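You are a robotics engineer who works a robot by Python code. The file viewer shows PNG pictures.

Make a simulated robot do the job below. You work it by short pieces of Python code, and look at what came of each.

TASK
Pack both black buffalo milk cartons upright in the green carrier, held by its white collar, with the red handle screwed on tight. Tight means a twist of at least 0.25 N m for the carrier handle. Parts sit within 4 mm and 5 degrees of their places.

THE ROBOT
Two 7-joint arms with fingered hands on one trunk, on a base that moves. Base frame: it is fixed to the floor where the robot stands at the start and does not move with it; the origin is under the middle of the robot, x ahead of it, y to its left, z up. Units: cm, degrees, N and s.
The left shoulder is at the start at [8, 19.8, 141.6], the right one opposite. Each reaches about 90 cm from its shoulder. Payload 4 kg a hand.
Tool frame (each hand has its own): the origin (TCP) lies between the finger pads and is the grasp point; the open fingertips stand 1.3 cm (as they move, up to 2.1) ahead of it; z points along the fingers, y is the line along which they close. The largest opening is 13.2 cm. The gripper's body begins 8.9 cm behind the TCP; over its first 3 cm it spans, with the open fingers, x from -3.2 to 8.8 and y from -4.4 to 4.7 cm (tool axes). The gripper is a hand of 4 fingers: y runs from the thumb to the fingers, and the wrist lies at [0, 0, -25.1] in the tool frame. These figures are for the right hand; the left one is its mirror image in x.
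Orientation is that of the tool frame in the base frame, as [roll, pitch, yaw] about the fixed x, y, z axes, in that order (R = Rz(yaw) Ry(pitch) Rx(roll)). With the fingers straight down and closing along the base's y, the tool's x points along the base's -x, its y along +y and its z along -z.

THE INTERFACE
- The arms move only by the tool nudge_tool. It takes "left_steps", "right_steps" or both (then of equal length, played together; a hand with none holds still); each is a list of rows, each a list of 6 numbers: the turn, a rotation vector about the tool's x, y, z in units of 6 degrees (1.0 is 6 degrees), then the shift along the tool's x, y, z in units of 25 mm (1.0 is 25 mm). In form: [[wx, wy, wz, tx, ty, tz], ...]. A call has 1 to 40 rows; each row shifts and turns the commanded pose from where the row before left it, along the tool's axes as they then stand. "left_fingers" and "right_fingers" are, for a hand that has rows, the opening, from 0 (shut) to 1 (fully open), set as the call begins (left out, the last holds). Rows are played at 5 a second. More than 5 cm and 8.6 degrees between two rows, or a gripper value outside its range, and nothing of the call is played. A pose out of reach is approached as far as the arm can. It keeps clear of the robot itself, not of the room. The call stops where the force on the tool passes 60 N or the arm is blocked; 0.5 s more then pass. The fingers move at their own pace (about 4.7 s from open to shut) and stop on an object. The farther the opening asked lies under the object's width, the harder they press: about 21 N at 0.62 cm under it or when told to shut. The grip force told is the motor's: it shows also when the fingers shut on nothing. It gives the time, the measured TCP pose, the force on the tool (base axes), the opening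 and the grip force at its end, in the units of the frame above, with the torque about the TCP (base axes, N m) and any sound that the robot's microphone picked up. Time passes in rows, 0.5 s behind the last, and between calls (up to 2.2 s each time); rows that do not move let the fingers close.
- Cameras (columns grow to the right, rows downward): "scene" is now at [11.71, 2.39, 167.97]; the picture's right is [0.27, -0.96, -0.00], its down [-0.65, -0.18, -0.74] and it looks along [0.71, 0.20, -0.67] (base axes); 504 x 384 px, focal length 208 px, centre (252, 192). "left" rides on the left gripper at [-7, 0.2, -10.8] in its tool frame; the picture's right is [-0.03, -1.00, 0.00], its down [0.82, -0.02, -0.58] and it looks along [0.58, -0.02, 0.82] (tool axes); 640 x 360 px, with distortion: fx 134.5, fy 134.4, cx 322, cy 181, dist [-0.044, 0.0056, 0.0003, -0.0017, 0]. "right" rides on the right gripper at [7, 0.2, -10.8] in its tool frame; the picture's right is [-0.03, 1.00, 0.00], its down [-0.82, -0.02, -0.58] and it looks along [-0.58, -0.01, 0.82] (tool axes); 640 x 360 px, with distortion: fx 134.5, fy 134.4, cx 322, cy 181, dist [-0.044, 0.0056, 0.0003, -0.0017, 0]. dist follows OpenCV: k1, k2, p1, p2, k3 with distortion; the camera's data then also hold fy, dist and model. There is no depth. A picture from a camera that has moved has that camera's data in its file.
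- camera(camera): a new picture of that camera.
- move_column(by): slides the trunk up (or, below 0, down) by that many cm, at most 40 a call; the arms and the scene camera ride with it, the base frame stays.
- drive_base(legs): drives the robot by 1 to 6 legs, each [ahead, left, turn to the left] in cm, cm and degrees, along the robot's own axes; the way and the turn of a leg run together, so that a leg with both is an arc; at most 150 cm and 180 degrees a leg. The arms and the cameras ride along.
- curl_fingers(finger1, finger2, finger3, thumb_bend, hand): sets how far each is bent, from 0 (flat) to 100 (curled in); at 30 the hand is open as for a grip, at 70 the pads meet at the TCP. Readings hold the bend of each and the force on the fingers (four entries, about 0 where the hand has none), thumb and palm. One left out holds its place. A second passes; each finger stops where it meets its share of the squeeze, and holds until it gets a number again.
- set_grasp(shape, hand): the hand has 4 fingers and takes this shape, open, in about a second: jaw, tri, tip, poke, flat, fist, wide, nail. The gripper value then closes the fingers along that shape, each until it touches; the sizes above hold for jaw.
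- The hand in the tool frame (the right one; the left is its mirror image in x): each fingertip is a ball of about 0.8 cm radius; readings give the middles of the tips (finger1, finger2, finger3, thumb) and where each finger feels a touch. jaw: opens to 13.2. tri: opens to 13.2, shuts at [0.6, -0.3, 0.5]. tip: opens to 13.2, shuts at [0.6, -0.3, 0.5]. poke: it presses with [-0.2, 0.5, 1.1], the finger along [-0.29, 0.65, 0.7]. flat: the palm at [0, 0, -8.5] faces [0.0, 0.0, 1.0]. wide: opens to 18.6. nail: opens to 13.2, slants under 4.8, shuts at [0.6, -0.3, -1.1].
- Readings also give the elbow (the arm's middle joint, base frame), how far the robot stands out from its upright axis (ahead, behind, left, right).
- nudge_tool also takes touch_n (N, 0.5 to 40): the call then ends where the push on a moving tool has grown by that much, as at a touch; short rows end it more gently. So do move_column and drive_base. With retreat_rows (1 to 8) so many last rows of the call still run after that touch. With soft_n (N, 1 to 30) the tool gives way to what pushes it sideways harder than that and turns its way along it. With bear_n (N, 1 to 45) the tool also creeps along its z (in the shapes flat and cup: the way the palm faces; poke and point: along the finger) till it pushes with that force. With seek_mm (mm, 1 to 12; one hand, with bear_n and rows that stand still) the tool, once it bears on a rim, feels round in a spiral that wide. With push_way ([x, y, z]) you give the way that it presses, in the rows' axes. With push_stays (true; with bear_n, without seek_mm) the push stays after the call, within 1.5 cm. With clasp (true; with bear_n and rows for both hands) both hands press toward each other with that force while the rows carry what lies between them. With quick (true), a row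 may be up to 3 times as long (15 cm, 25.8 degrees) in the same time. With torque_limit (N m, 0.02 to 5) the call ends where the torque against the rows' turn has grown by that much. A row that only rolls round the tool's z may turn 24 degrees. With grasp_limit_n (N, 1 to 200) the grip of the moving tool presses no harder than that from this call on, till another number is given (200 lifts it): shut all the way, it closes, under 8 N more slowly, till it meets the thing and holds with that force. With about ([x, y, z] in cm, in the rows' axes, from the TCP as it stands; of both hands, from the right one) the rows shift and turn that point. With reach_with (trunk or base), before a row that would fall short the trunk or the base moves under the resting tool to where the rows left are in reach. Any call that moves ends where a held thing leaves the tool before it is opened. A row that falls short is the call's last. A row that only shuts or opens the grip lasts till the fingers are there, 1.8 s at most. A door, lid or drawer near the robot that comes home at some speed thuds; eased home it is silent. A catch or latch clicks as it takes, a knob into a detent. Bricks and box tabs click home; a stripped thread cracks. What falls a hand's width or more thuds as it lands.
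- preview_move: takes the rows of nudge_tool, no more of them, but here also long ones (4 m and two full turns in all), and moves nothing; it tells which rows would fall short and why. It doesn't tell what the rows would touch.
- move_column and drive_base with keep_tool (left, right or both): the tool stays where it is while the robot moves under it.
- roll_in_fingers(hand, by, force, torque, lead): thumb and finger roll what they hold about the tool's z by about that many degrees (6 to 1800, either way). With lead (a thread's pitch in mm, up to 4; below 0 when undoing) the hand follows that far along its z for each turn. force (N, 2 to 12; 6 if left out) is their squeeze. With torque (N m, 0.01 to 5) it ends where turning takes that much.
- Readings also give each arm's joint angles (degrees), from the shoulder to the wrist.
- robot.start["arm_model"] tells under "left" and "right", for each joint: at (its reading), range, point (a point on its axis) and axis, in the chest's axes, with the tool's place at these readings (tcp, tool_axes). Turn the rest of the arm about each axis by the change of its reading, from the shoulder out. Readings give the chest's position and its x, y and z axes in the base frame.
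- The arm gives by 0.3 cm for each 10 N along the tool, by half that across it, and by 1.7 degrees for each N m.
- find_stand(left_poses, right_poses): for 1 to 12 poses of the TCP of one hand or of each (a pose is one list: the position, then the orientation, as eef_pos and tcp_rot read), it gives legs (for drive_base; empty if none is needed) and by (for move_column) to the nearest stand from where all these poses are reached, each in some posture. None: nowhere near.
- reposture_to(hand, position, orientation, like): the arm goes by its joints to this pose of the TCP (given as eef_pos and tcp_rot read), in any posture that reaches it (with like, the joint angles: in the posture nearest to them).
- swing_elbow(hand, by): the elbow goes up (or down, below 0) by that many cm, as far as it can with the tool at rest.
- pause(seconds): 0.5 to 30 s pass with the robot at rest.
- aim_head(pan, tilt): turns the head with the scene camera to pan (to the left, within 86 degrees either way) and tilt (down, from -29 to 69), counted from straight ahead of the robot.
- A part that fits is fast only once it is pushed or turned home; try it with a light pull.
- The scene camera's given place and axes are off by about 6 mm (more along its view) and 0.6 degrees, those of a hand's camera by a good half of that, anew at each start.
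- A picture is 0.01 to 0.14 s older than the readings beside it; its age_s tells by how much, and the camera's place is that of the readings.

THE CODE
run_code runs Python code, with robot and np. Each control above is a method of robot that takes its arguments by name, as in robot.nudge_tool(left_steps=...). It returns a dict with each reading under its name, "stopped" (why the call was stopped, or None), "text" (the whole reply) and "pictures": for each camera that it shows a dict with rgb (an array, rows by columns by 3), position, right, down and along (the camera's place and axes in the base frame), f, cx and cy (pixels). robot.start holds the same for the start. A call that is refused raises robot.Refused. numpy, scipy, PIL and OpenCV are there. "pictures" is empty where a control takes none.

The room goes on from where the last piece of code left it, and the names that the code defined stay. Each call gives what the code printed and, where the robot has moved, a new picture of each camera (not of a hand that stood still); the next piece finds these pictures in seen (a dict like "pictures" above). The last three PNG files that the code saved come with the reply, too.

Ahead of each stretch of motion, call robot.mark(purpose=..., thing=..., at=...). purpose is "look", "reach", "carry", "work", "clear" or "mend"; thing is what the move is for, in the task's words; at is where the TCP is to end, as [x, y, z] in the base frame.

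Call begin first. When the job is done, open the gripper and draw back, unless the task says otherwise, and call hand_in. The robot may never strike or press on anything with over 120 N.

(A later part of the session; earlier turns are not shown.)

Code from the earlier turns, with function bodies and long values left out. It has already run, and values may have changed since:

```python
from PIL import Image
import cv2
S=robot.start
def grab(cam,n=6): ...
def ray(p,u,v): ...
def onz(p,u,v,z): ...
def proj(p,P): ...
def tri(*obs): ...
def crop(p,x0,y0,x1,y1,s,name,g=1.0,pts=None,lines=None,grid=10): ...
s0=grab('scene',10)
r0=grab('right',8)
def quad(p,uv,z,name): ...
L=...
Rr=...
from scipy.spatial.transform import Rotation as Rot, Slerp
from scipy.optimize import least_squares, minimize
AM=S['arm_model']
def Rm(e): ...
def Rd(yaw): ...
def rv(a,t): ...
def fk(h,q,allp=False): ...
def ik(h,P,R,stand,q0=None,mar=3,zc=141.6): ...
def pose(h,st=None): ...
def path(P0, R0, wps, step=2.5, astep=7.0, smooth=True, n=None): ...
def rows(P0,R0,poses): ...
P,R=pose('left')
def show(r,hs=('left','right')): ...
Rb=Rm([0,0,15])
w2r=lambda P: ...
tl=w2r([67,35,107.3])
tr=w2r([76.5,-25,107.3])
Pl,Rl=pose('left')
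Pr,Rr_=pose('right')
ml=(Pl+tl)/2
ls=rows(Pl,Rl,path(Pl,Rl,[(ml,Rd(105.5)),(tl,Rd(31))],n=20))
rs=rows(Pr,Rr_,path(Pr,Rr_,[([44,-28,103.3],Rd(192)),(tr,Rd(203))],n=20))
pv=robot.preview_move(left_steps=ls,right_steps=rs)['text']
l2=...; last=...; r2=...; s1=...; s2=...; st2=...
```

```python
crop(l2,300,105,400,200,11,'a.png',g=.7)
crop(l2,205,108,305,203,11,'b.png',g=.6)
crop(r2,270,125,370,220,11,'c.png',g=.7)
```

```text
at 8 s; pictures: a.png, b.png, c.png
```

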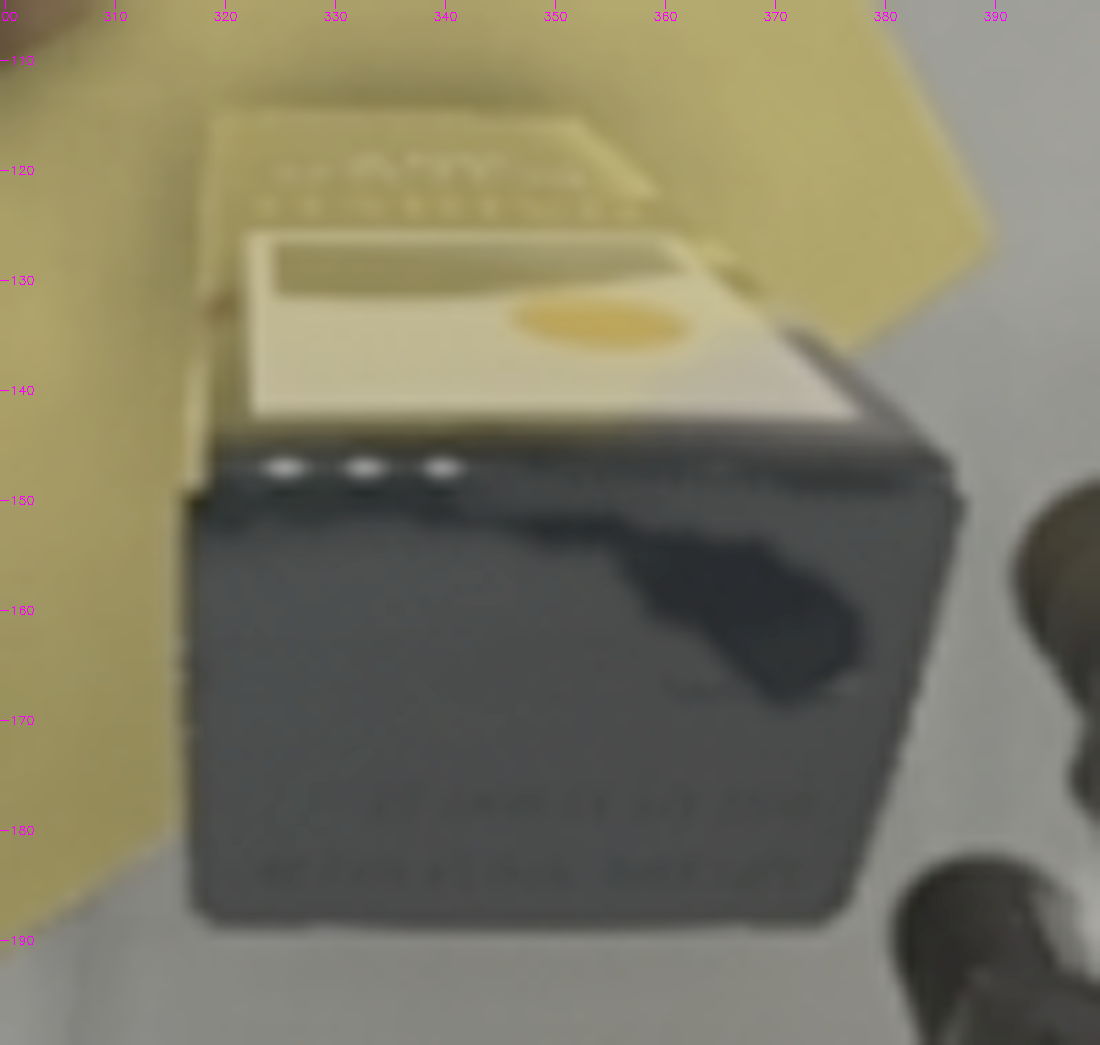

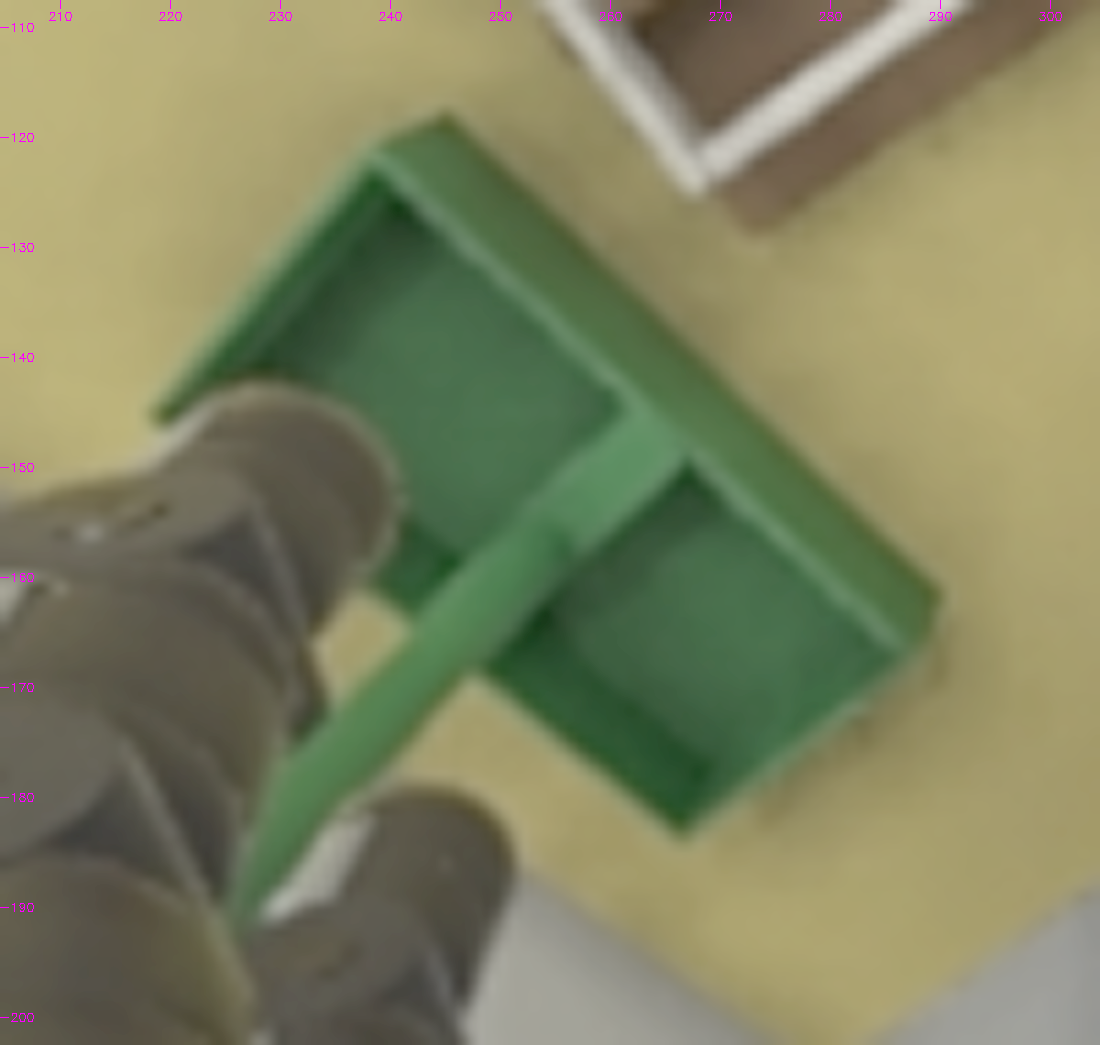

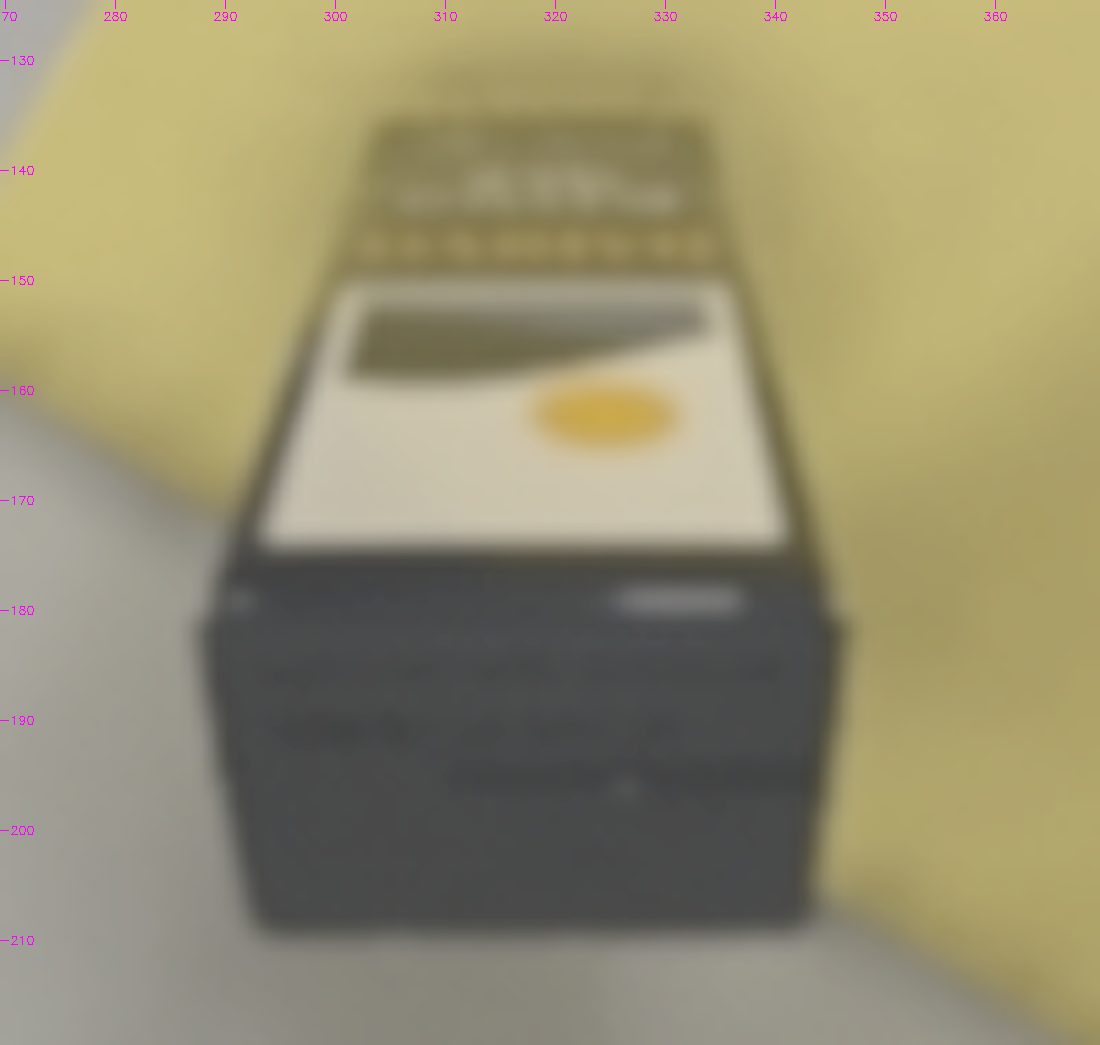

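```python
crop(l2,195,0,330,135,8,'a.png',g=.8)
crop(s2,210,235,320,345,10,'b.png',g=.7)
crop(s2,325,305,475,384,9,'c.png',g=.7)
```

```text
at 8 s; pictures: a.png, b.png, c.png
```

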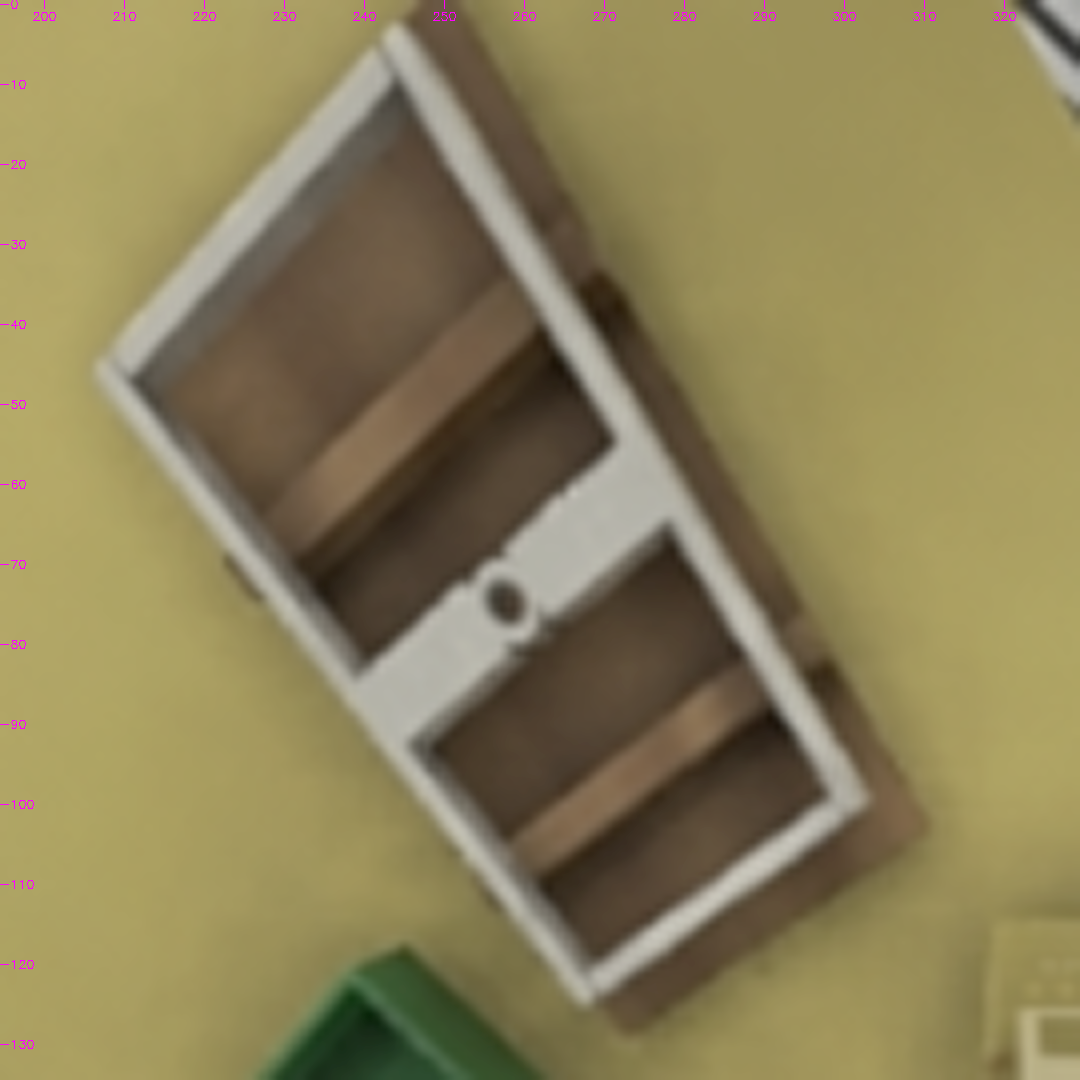

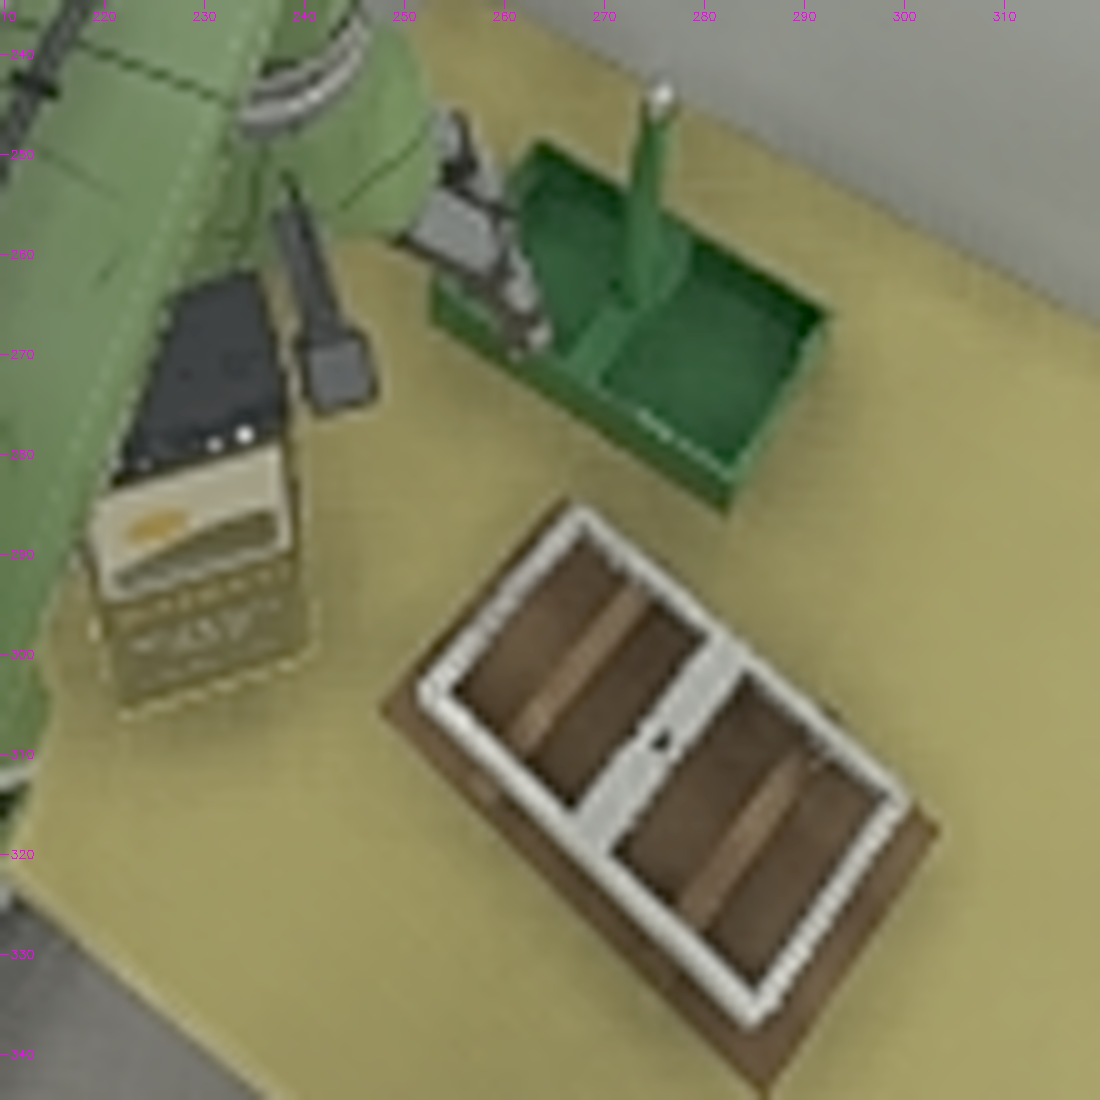

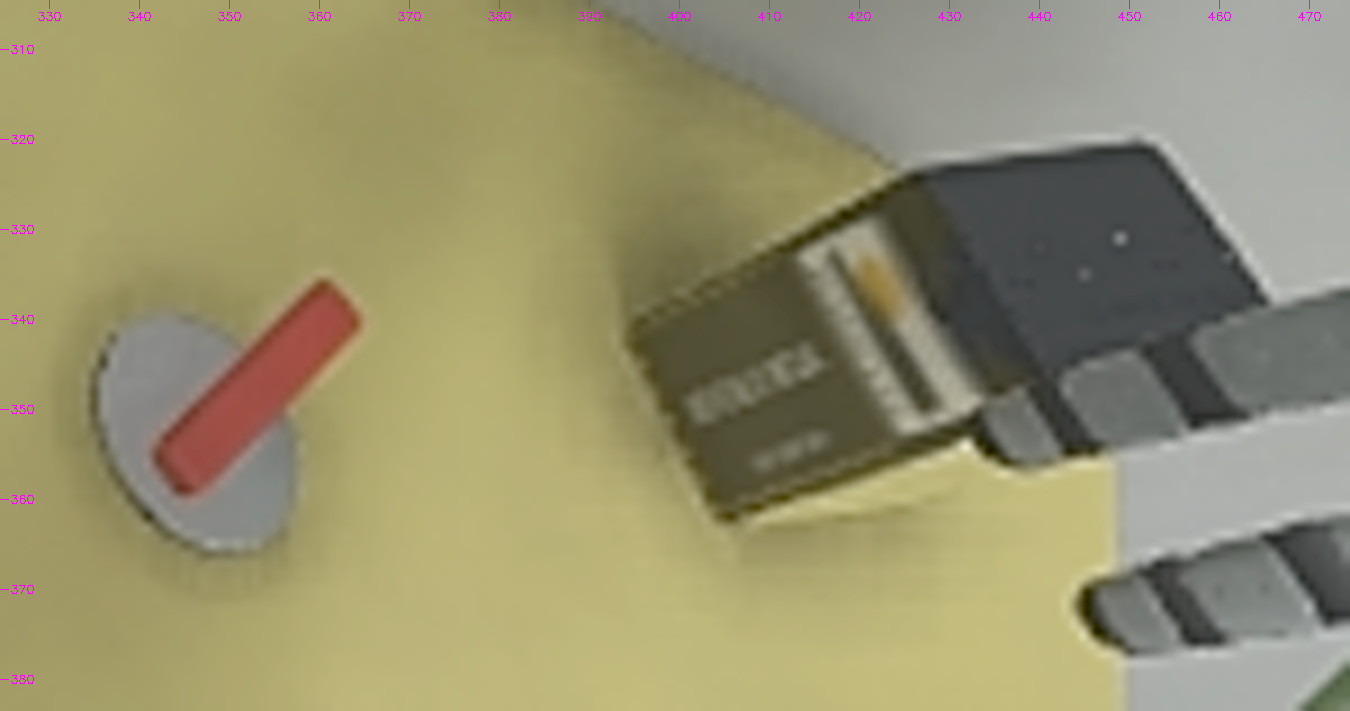

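```python
V={'s0':s0,'r0':r0,'s2':s2,'l2':l2,'r2':r2}
par=dict(zt=84.1,tx=84.6,ty=28.7,ta=-4.6,tw=4.3,tl=7.4,th=3.0,ph=17.5,sh=19.5,
  cx=69.6,cy=20.3,ca=-12.3,cw=4.7,cl=7.55,cz=87.3,
  ax=71.8,ay=38.35,aa=-44,bx=81.05,by=-22.95,ba=-52,ka=3.7,kb=2.85,kh=20,
  hx=69.8,hy=-4.7,ha=-28,hl=3.7,hz=91.5,dz=84.9,
  f1x=97,f1y=44.8,f2x=54.8,f2y=45.9,f3x=92.6,f3y=-33.5)
def loc(x,y,a,u,v,z):
    c,s=np.cos(np.radians(a)),np.sin(np.radians(a));return np.array([x+c*u-s*v,y+s*u+c*v,z])
T_=lambda i,j,k:(lambda p:loc(p['tx'],p['ty'],p['ta'],i*p['tw'],j*p['tl'],p['zt']+k*p['th']))
C_=lambda i,j:(lambda p:loc(p['cx'],p['cy'],p['ca'],i*p['cw'],j*p['cl'],p['cz']))
A_=lambda i,j,k:(lambda p:loc(p['ax'],p['ay'],p['aa'],i*p['ka'],j*p['kb'],p['zt']+k*p['kh']))
B_=lambda i,j,k:(lambda p:loc(p['bx'],p['by'],p['ba'],i*p['ka'],j*p['kb'],p['zt']+k*p['kh']))
H_=lambda i:(lambda p:loc(p['hx'],p['hy'],p['ha'],i*p['hl'],0,p['hz']))
F_=lambda n:(lambda p:np.array([p['f%dx'%n],p['f%dy'%n],p['zt']]))
stud=lambda p:np.array([p['tx'],p['ty'],p['zt']+p['sh']])
shl=lambda p:np.array([p['tx'],p['ty'],p['zt']+p['ph']])
disc=lambda p:np.array([p['hx'],p['hy'],p['dz']])
OBS=[
('s0',T_(-1,1,1),224.7,208.8,.6),('s0',T_(-1,-1,1),251,215.7,.6),('s0',T_(1,-1,1),256.6,204.8,.6),('s0',T_(1,1,1),231.8,198,.6),('s0',T_(-1,-1,0),250.7,219.5,.6),
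('s0',C_(-1,1),229.5,232.7,.6),('s0',C_(-1,-1),258,245.7,.6),('s0',C_(1,-1),266.7,230.7,.6),('s0',C_(1,1),239.5,219.2,.6),('s0',C_(0,0),248,231.8,.4),
('s0',A_(-1,-1,1),205,203.2,.7),('s0',A_(1,-1,1),220.2,197.5,.7),('s0',A_(1,1,1),215.6,189.5,.7),('s0',A_(-1,1,1),200,195.2,.7),
('s0',B_(-1,-1,1),351.5,215.8,.7),('s0',B_(1,-1,1),365.8,210.3,.7),('s0',B_(1,1,1),356.4,201.6,.7),('s0',B_(-1,1,1),342.3,206.1,.7),
('s0',stud,240,183.5,.6),('s0',shl,240,186.3,.6),('s0',disc,301,246.3,.6),('s0',F_(1),222,190.5,1),('s0',F_(3),361.8,223,1),
('s0',H_(-1),298.8,242.8,1),('s0',H_(1),308.8,231.3,1),
('r0',T_(-1,1,1),460.5,242.3,1),('r0',T_(-1,1,0),454,235,1),('r0',C_(-1,1),464,216.5,1),('r0',disc,337.3,221,.7),('r0',A_(1,-1,0),461.5,220,1.5),('r0',A_(-1,-1,0),487,207.7,1.5),
('r0',B_(-1,-1,0),285.5,234.5,1),('r0',B_(-1,1,0),297,241.5,1),('r0',F_(2),547.5,171.5,2),('r0',H_(-1),347.8,234.7,1),('r0',H_(1),332,251.5,1),
('s2',T_(-1,-1,1),283,282.8,.6),('s2',T_(1,-1,1),293,266,.6),('s2',T_(1,1,1),263.6,248.4,.6),('s2',T_(-1,-1,0),282,286.2,.6),('s2',T_(-1,1,0),252.5,266.7,.6),
('s2',C_(-1,1),251,303.5,.6),('s2',C_(-1,-1),285.2,336.7,.6),('s2',C_(1,-1),300.9,314.3,.6),('s2',C_(1,1),267.5,284.8,.6),('s2',C_(0,0),275.6,308.6,.4),
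('s2',stud,275.8,243.3,.6),('s2',shl,275.4,245.6,.6),('s2',disc,346.5,352.6,.6),('s2',H_(-1),343.6,357,.7),('s2',H_(1),362.8,338,.7),
('s2',A_(1,-1,0),241,301,1),('s2',A_(-1,-1,0),221,306.7,1),('s2',A_(1,1,1),235.7,261.3,.7),
('s2',B_(-1,1,1),427,323.2,.8),('s2',B_(1,1,1),452.6,320,.8),('s2',B_(-1,1,0),393.6,341.5,.8),('s2',B_(-1,-1,0),404.8,363.5,.8),
('l2',T_(-1,-1,1),238.2,120.8,.4),('l2',T_(-1,-1,0),245,117.5,.5),('l2',T_(1,-1,1),217.6,145.4,.5),('l2',T_(1,1,1),266.5,184.3,.4),('l2',T_(-1,1,1),287.8,166.8,.4),('l2',T_(-1,1,0),290.4,161.4,.5),
('l2',C_(-1,-1),243.8,1.5,.6),('l2',C_(1,-1),206,45.7,.5),('l2',C_(1,1),267.8,125.4,.4),('l2',C_(-1,1),303.3,99.6,.4),('l2',C_(0,0),257.6,74.6,.3),
('l2',A_(1,-1,1),315.8,147.5,1),('l2',A_(-1,-1,1),388,147.5,1),('l2',A_(1,1,1),317,189.2,.7),('l2',A_(-1,1,1),376.5,189,.7),('l2',A_(1,-1,0),318.3,114.3,.8),('l2',A_(-1,-1,0),352.3,115.2,.8),
('l2',F_(2),390.8,126.5,1.5),('l2',F_(1),280,205.5,1.5),
('r2',B_(1,-1,1),287,179.3,1),('r2',B_(-1,-1,1),347,179.3,1),('r2',B_(1,1,1),292.7,210,.7),('r2',B_(-1,1,1),343.3,209.7,.7),('r2',B_(1,-1,0),303,135.4,.8),('r2',B_(-1,-1,0),334.3,135.2,.8),('r2',F_(3),261,152.5,1.5),
]
def corr(p,c):
    q=dict(p);M=np.array([p['right'],p['down'],p['along']]).T
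    u,s_,vt=np.linalg.svd(M);M=u@vt
    M2=M@Rot.from_rotvec(np.radians(c[3:6])).as_matrix()
    q['position']=np.array(p['position'])+M@c[:3];q['right'],q['down'],q['along']=M2.T;return q
PRI={'s':np.array([.5,.5,.9,.5,.5,.5]),'l':np.array([.25,.25,.4,.3,.3,.3]),'r':np.array([.25,.25,.4,.3,.3,.3])}
VP=np.array([.06,.06,.06,.12,.12,.12])
EXTRA=[]
def BA(verbose=True):
    global par,CC,VC
    ks=list(par);vs=list(V);n=len(ks)
    def unpack(x):
        return dict(zip(ks,x[:n])),{c:x[n+6*i:n+6*i+6] for i,c in enumerate('slr')},{v:x[n+18+6*i:n+24+6*i] for i,v in enumerate(vs)}
    x0=np.r_[[par[k] for k in ks],np.zeros(18+6*len(vs))]
    def f(x):
        p,cc,vc=unpack(x);cam={v:corr(V[v],cc[v[0]]+vc[v]) for v in vs}
        r=[(proj(cam[v],fn(p))[0]-[u,w])/sg for v,fn,u,w,sg in OBS]
        r+=[cc[c]/PRI[c] for c in 'slr']+[vc[v]/VP for v in vs]+[(x[:n]-x0[:n])/30]+[np.atleast_1d(e(p,cc)) for e in EXTRA]
        return np.concatenate(r)
    s=least_squares(f,x0,loss='soft_l1',f_scale=2)
    par,CC,VC=unpack(s.x);sd=np.sqrt(np.diag(np.linalg.inv(s.jac.T@s.jac)))
    if verbose:
        print('  '.join('%s=%.2f(%.2f)'%(k,par[k],sd[i]) for i,k in enumerate(ks)));print(CC)
        r=s.fun[:2*len(OBS)].reshape(-1,2);print('rms',np.sqrt((r**2).mean()))
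        for o,e in zip(OBS,r):
            if abs(e).max()>1.8: print(o[0],o[2:],e)
cam=lambda v:corr(V[v],CC[v[0]]+VC.get(v,0))
BA()
for h,v in (('left','l2'),('right','r2')):
    P,R=pose(h,st2);tips=np.array([[x,y,.5] for x in(-1.8,1.8) for y in(-7.4,7.4)])@R.T+P
    print(proj(V[v],tips),proj(cam(v),tips))
    crop(V[v],195,130,455,220,5,v+'.png',g=.6,pts=proj(cam(v),tips))
```

```text
zt=84.61(0.41)  tx=84.03(0.29)  ty=28.81(0.25)  ta=-4.11(0.40)  tw=4.31(0.07)  tl=7.16(0.07)  th=3.03(0.16)  ph=16.99(0.33)  sh=18.61(0.34)  cx=69.59(0.24)  cy=20.40(0.23)  ca=-11.83(0.34)  cw=4.62(0.05)  cl=7.53(0.07)  cz=87.28(0.41)  ax=65.79(0.24)  ay=37.44(0.27)  aa=-42.59(0.67)  bx=81.58(0.24)  by=-22.51(0.27)  ba=-52.82(0.70)  ka=3.76(0.05)  kb=2.74(0.05)  kh=19.89(0.24)  hx=70.43(0.30)  hy=-4.76(0.25)  ha=-26.48(1.29)  hl=4.33(0.14)  hz=91.75(0.43)  dz=84.74(0.48)  f1x=95.88(0.65)  f1y=44.74(0.54)  f2x=55.38(0.38)  f2y=46.47(0.48)  f3x=92.95(0.55)  f3y=-33.78(0.45)
{'s': array([-0.84,  0.67, -0.2 ,  0.35,  0.19, -1.03]), 'l': array([-0.3 , -0.01,  0.7 ,  0.05,  0.46,  0.21]), 'r': array([-0.16,  0.26, -0.49,  0.07, -0.01,  0.  ])}
rms 2.206724030801578
s0 (205, 203.2, 0.7) [-4.95 11.46]
s0 (220.2, 197.5, 0.7) [-2.54 10.13]
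s0 (215.6, 189.5, 0.7) [-3.39 10.6 ]
s0 (200, 195.2, 0.7) [-4.54 11.19]
r0 (464, 216.5, 1) [-2.35 -0.48]
r0 (461.5, 220, 1.5) [ 4.   -7.68]
r0 (487, 207.7, 1.5) [ 6.98 -9.63]
s2 (235.7, 261.3, 0.7) [ 1.37 -2.2 ]
[[401.44 158.58]
 [241.81 154.77]
 [389.6  188.71]
 [252.38 185.89]] [[407.71 157.33]
 [238.81 153.64]
 [394.42 188.99]
 [250.32 186.7 ]]
[[253.99 188.64]
 [391.83 185.82]
 [241.85 158.29]
 [402.4  154.63]] [[257.3  186.19]
 [390.73 183.45]
 [246.18 156.54]
 [400.69 153.05]]
at 8 s; pictures: l2.png, r2.png
```

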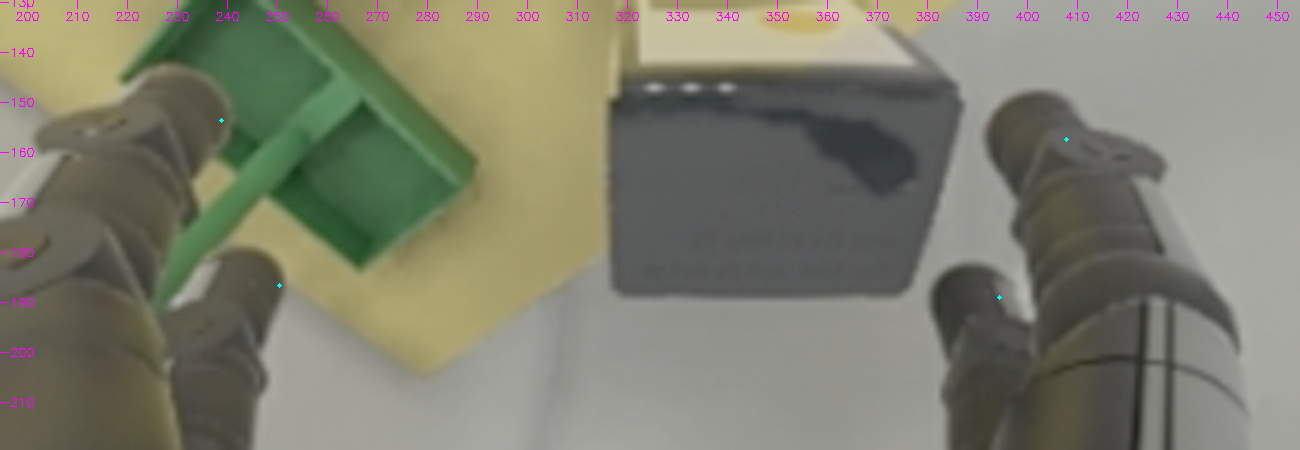

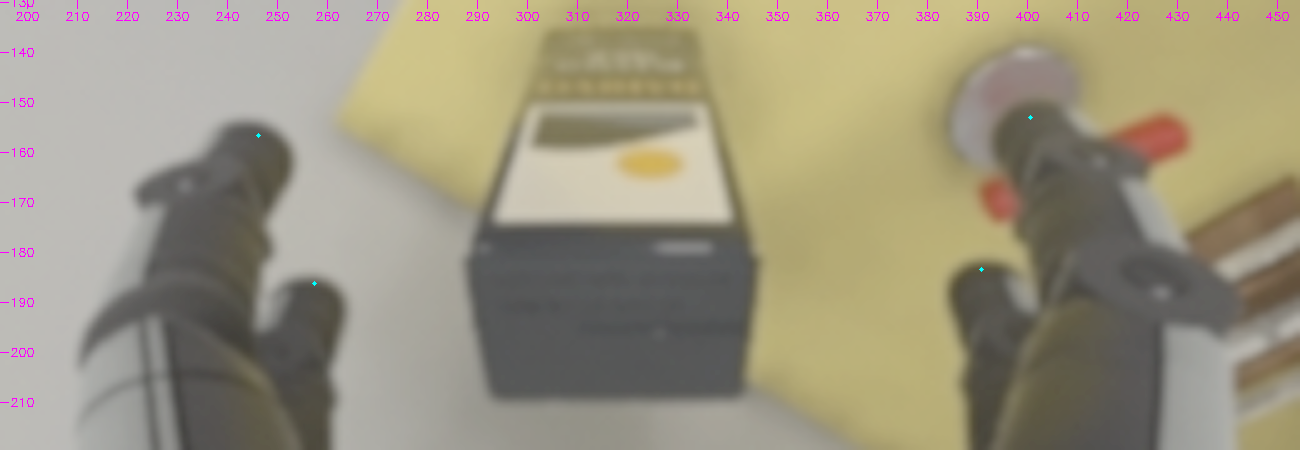

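```python
Image.fromarray(np.hstack([cv2.resize(np.ascontiguousarray(s['rgb'][170:270,180:290]),None,fx=6,fy=6,interpolation=cv2.INTER_CUBIC) for s in (s0,s1)])).save('a.png')
par.update(a0x=71.8,a0y=38.35,a0a=-44)
A0=lambda i,j,k:(lambda p:loc(p['a0x'],p['a0y'],p['a0a'],i*p['ka'],j*p['kb'],p['zt']+k*p['kh']))
rep={(205,203.2):A0(-1,-1,1),(220.2,197.5):A0(1,-1,1),(215.6,189.5):A0(1,1,1),(200,195.2):A0(-1,1,1),(461.5,220):A0(1,-1,0),(487,207.7):A0(-1,-1,0)}
OBS=[(v,rep.get((u,w),fn),u,w,s) for v,fn,u,w,s in OBS]
BA()
# fingertips
def tipf(h,st,x,y):
    P,R=pose(h,st);Q=P+R@np.array([x,y,.5]);return lambda p:Q
TIPS=[('l2',tipf('left',st2,-1.8,-7.4),402.5,158.3,1.2),('l2',tipf('left',st2,-1.8,7.4),229.5,153.5,1.2),('l2',tipf('left',st2,1.8,-7.4),389.5,191,1.2),('l2',tipf('left',st2,1.8,7.4),242.5,187.8,1.2),
('r2',tipf('right',st2,1.8,-7.4),243.3,163.5,1.2),('r2',tipf('right',st2,1.8,7.4),403,159.3,1.2),('r2',tipf('right',st2,-1.8,-7.4),255.7,193,1.2),('r2',tipf('right',st2,-1.8,7.4),392.3,190,1.2)]
OBS+=TIPS
BA()
crop(l2,200,135,270,205,12,'b.png',g=.6);crop(l2,370,135,440,205,12,'c.png',g=.6)
```

```text
zt=84.39(0.37)  tx=84.15(0.28)  ty=29.03(0.24)  ta=-4.13(0.39)  tw=4.36(0.07)  tl=7.23(0.07)  th=3.08(0.16)  ph=17.26(0.33)  sh=18.90(0.34)  cx=69.46(0.23)  cy=20.64(0.22)  ca=-11.84(0.33)  cw=4.61(0.05)  cl=7.52(0.06)  cz=87.44(0.38)  ax=65.56(0.22)  ay=38.01(0.26)  aa=-42.51(0.65)  bx=81.63(0.23)  by=-22.46(0.26)  ba=-53.02(0.66)  ka=3.84(0.05)  kb=2.82(0.05)  kh=19.67(0.21)  hx=70.43(0.29)  hy=-4.63(0.24)  ha=-26.56(1.29)  hl=4.31(0.14)  hz=91.57(0.40)  dz=84.52(0.46)  f1x=96.30(0.65)  f1y=45.11(0.53)  f2x=55.32(0.35)  f2y=46.66(0.46)  f3x=92.71(0.52)  f3y=-33.71(0.44)  a0x=71.53(0.33)  a0y=38.77(0.32)  a0a=-43.71(2.27)
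{'s': array([-0.35, -0.23,  0.02, -0.1 , -0.08, -0.44]), 'l': array([ 0.15, -0.02,  0.64, -0.12,  0.21, -0.04]), 'r': array([-0.11,  0.07, -0.3 , -0.01, -0.  ,  0.19])}
rms 0.42321913201464384
zt=83.79(0.20)  tx=84.15(0.17)  ty=29.22(0.11)  ta=-4.17(0.36)  tw=4.39(0.07)  tl=7.28(0.06)  th=3.09(0.16)  ph=17.37(0.33)  sh=19.02(0.34)  cx=69.34(0.11)  cy=20.78(0.10)  ca=-11.87(0.30)  cw=4.64(0.05)  cl=7.57(0.05)  cz=86.90(0.20)  ax=65.45(0.08)  ay=38.30(0.12)  aa=-42.56(0.63)  bx=81.47(0.13)  by=-22.59(0.10)  ba=-53.13(0.64)  ka=3.87(0.04)  kb=2.84(0.05)  kh=19.78(0.20)  hx=70.24(0.20)  hy=-4.63(0.13)  ha=-26.62(1.29)  hl=4.32(0.13)  hz=91.08(0.28)  dz=84.00(0.34)  f1x=96.35(0.61)  f1y=45.37(0.48)  f2x=55.13(0.28)  f2y=46.99(0.38)  f3x=92.57(0.47)  f3y=-33.89(0.35)  a0x=71.53(0.28)  a0y=39.02(0.24)  a0a=-44.05(2.26)
{'s': array([-0.47, -0.1 , -0.12, -0.16, -0.09, -0.3 ]), 'l': array([ 0.39, -0.15,  0.97, -0.06,  0.2 , -0.01]), 'r': array([-0.11, -0.36, -0.12,  0.07, -0.01,  0.21])}
rms 0.41174840353261405
at 8 s; pictures: a.png, b.png, c.png
```

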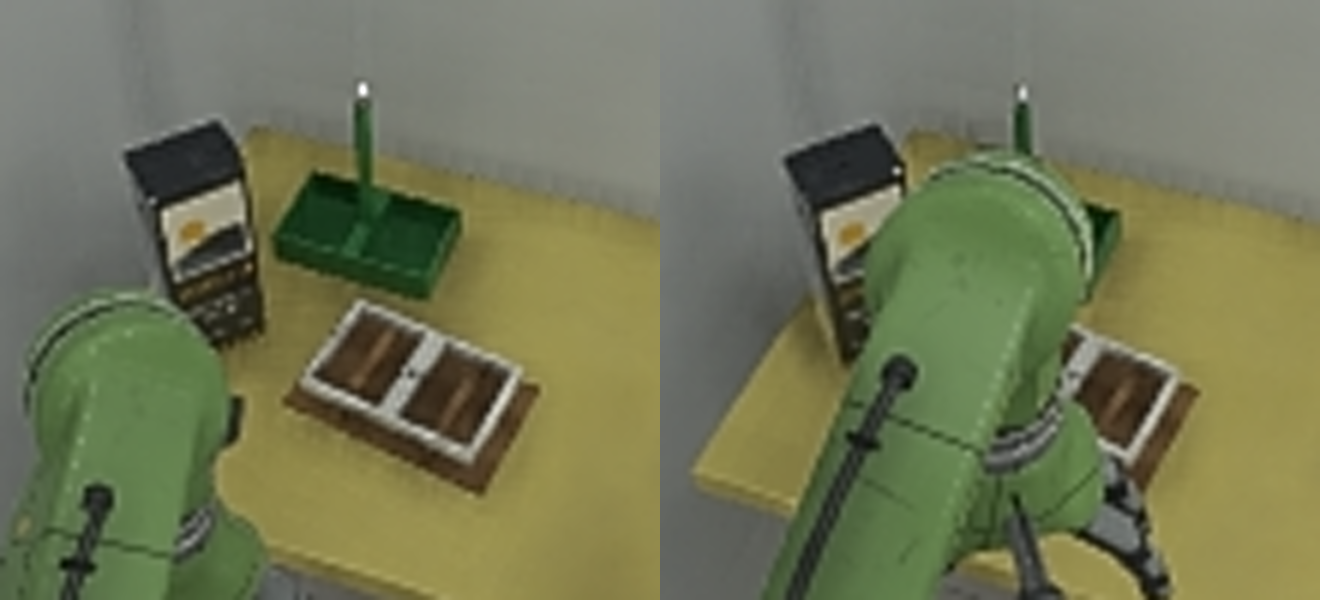

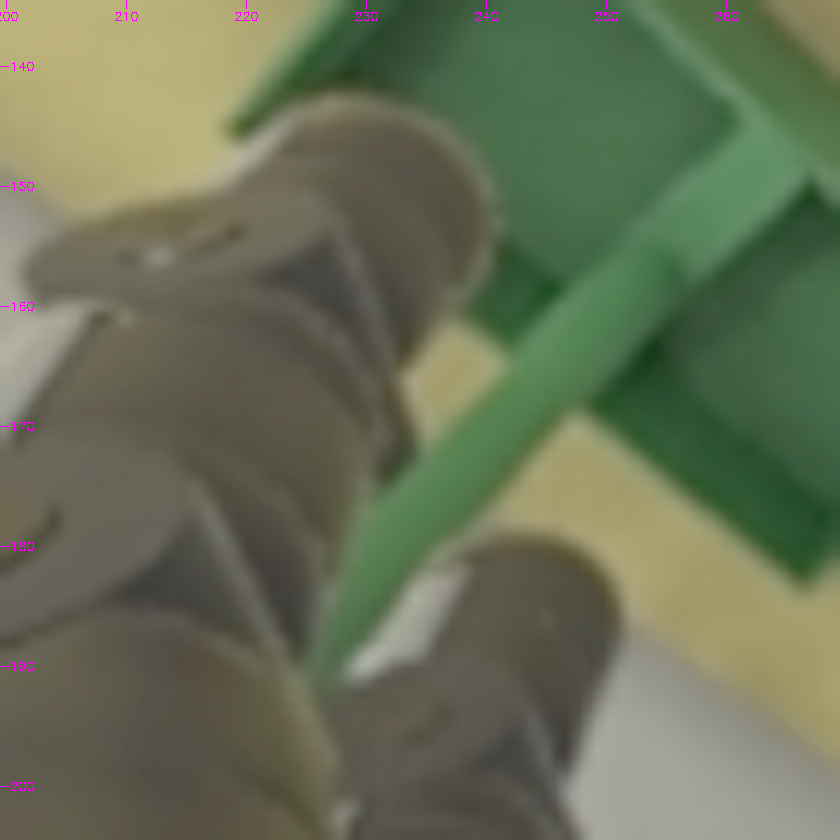

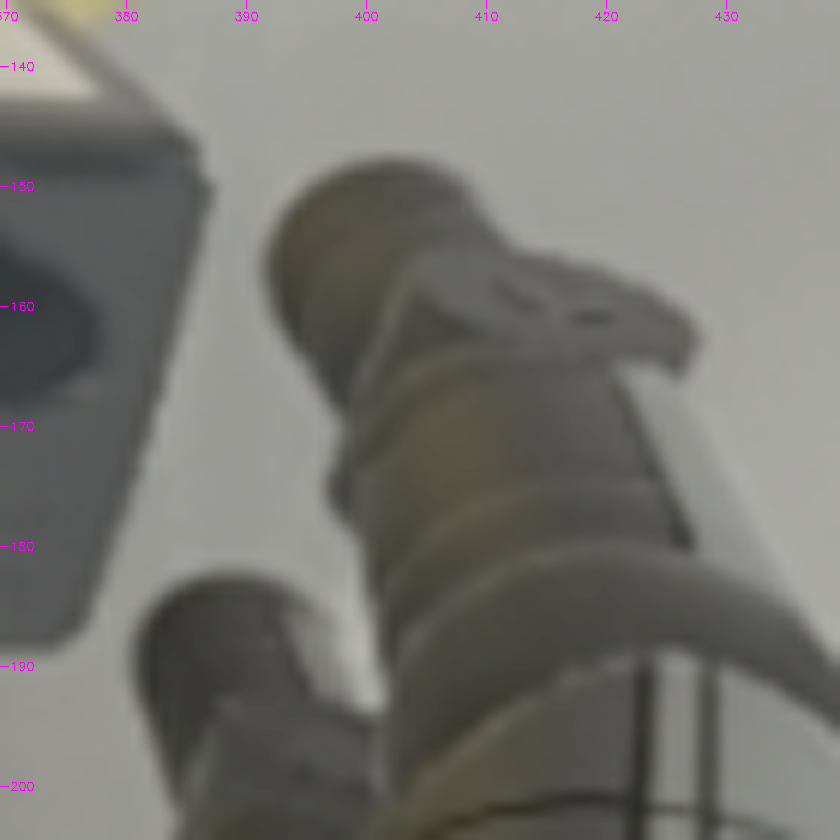

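```python
def diff(a,b): 
    d=np.abs(cv2.GaussianBlur(a['rgb'].astype(np.float32),(0,0),1)-cv2.GaussianBlur(b['rgb'].astype(np.float32),(0,0),1)).max(2);return int((d>30).sum())
dl,dr=diff(grab('left',3),l2),diff(grab('right',3),r2);print(dl,dr)
def mk(h,wps,**k):
    P,R=pose(h);return rows(P,R,path(P,R,wps,**k))
if dl<30 and dr<30:
    ls=mk('left',[([65.45,38.3,106.2],Rd(47.4)),([65.45,38.3,104.5],Rd(47.4)),([65.45,38.3,100.8],Rd(47.4))],n=11)
    rs=mk('right',[([81.47,-22.59,106.2],Rd(-143.1)),([81.47,-22.59,104.5],Rd(-143.1)),([81.47,-22.59,100.8],Rd(-143.1))],n=11)
    pv=robot.preview_move(left_steps=ls,right_steps=rs)['text'];print(pv)
    if 'every row is in reach' in pv:
        robot.mark(purpose='reach',thing='black buffalo milk cartons',at=[65.45,38.3,100.8])
        last=robot.nudge_tool(left_steps=ls,right_steps=rs,left_fingers=.76,right_fingers=.76);show(last)
        s3=grab('scene',10);l3=grab('left');r3=grab('right');st3=last
```

```text
0 0
every row is in reach
left fingertips at the last pose, as now bent (base frame): [[69.6, 32.0, 100.3], [72.0, 34.6, 100.3], [61.2, 44.6, 100.2], [58.7, 42.0, 100.2]]
right fingertips at the last pose, as now bent (base frame): [[75.5, -17.9, 100.3], [78.4, -15.7, 100.3], [87.3, -27.5, 100.4], [84.4, -29.7, 100.4]]
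t 10.9 stopped: None
left [65.32, 38.25, 100.8] [-180.0, 0.2, 47.2] F [0.3, 0.7, 0.3] M [-0.05, 0.02, 0.01] w 9.76 gf 0.1 ff [0.0, 0.0, 0.0, 0.0, 0.1, 0.0] q [0.0, -39.1, 77.8, 72.9, 58.6, -145.8, 0.8]
right [81.38, -22.56, 100.78] [-180.0, 0.1, -143.3] F [-0.4, 0.8, 0.0] M [-0.03, 0.01, -0.02] w 10.02 gf 0.1 ff [0.0, 0.0, 0.0, 0.1, 0.0, 0.0] q [36.3, -18.6, 70.9, 58.4, 123.7, 143.3, -24.6]
base [31.56, 8.99, 14.9] chest [31.42, 8.79, 141.91]
  > left joints allow a turn about the tool's z of: [180.0, -180.0]
  > right joints allow a turn about the tool's z of: [210.0, -160.0]
at 11 s; pictures: scene, right, left
```

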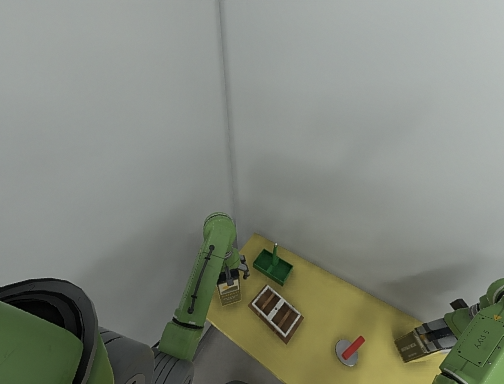

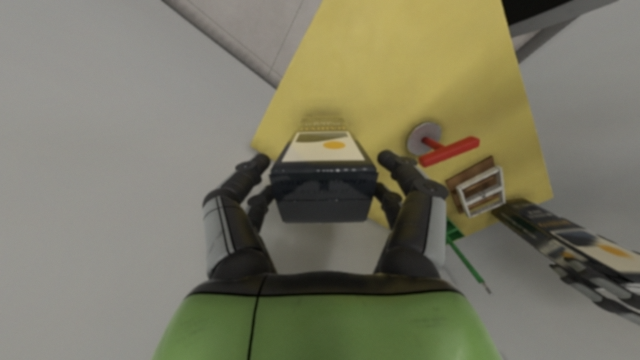

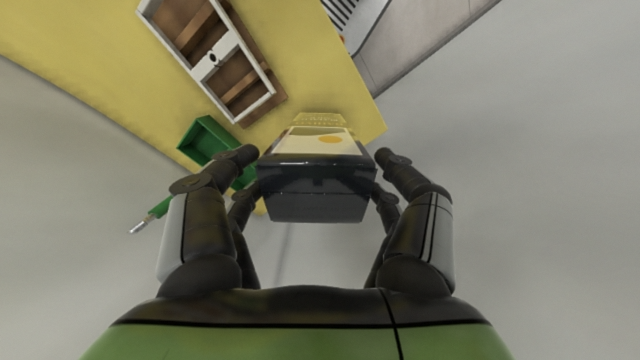

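```python
V.update(l3=l3,r3=r3,s3=s3)
def box(F,p=None):
    p=p or par
    Ls=[[F(i,j,k)(p) for i,j in((-1,-1),(1,-1),(1,1),(-1,1),(-1,-1))] for k in (0,1)]
    Ls+=[[F(i,j,0)(p),F(i,j,1)(p)] for i in(-1,1) for j in(-1,1)]
    return Ls
cpts=lambda F:[F(i,j,k)(par) for i in(-1,1) for j in(-1,1) for k in(0,1)]
crop(cam('l3'),120,105,265,245,8,'a.png',g=.7,pts=proj(cam('l3'),cpts(T_)+[stud(par),shl(par)]))
crop(cam('r3'),395,110,515,300,6,'b.png',g=.8,pts=proj(cam('r3'),cpts(T_)+[stud(par),shl(par),H_(1)(par),H_(-1)(par),disc(par)]+[C_(i,j)(par) for i in(-1,1) for j in(-1,1)]))
crop(cam('l3'),245,100,390,230,8,'c.png',g=.6,pts=proj(cam('l3'),cpts(A_)))
```

```text
at 11 s; pictures: a.png, b.png, c.png
```

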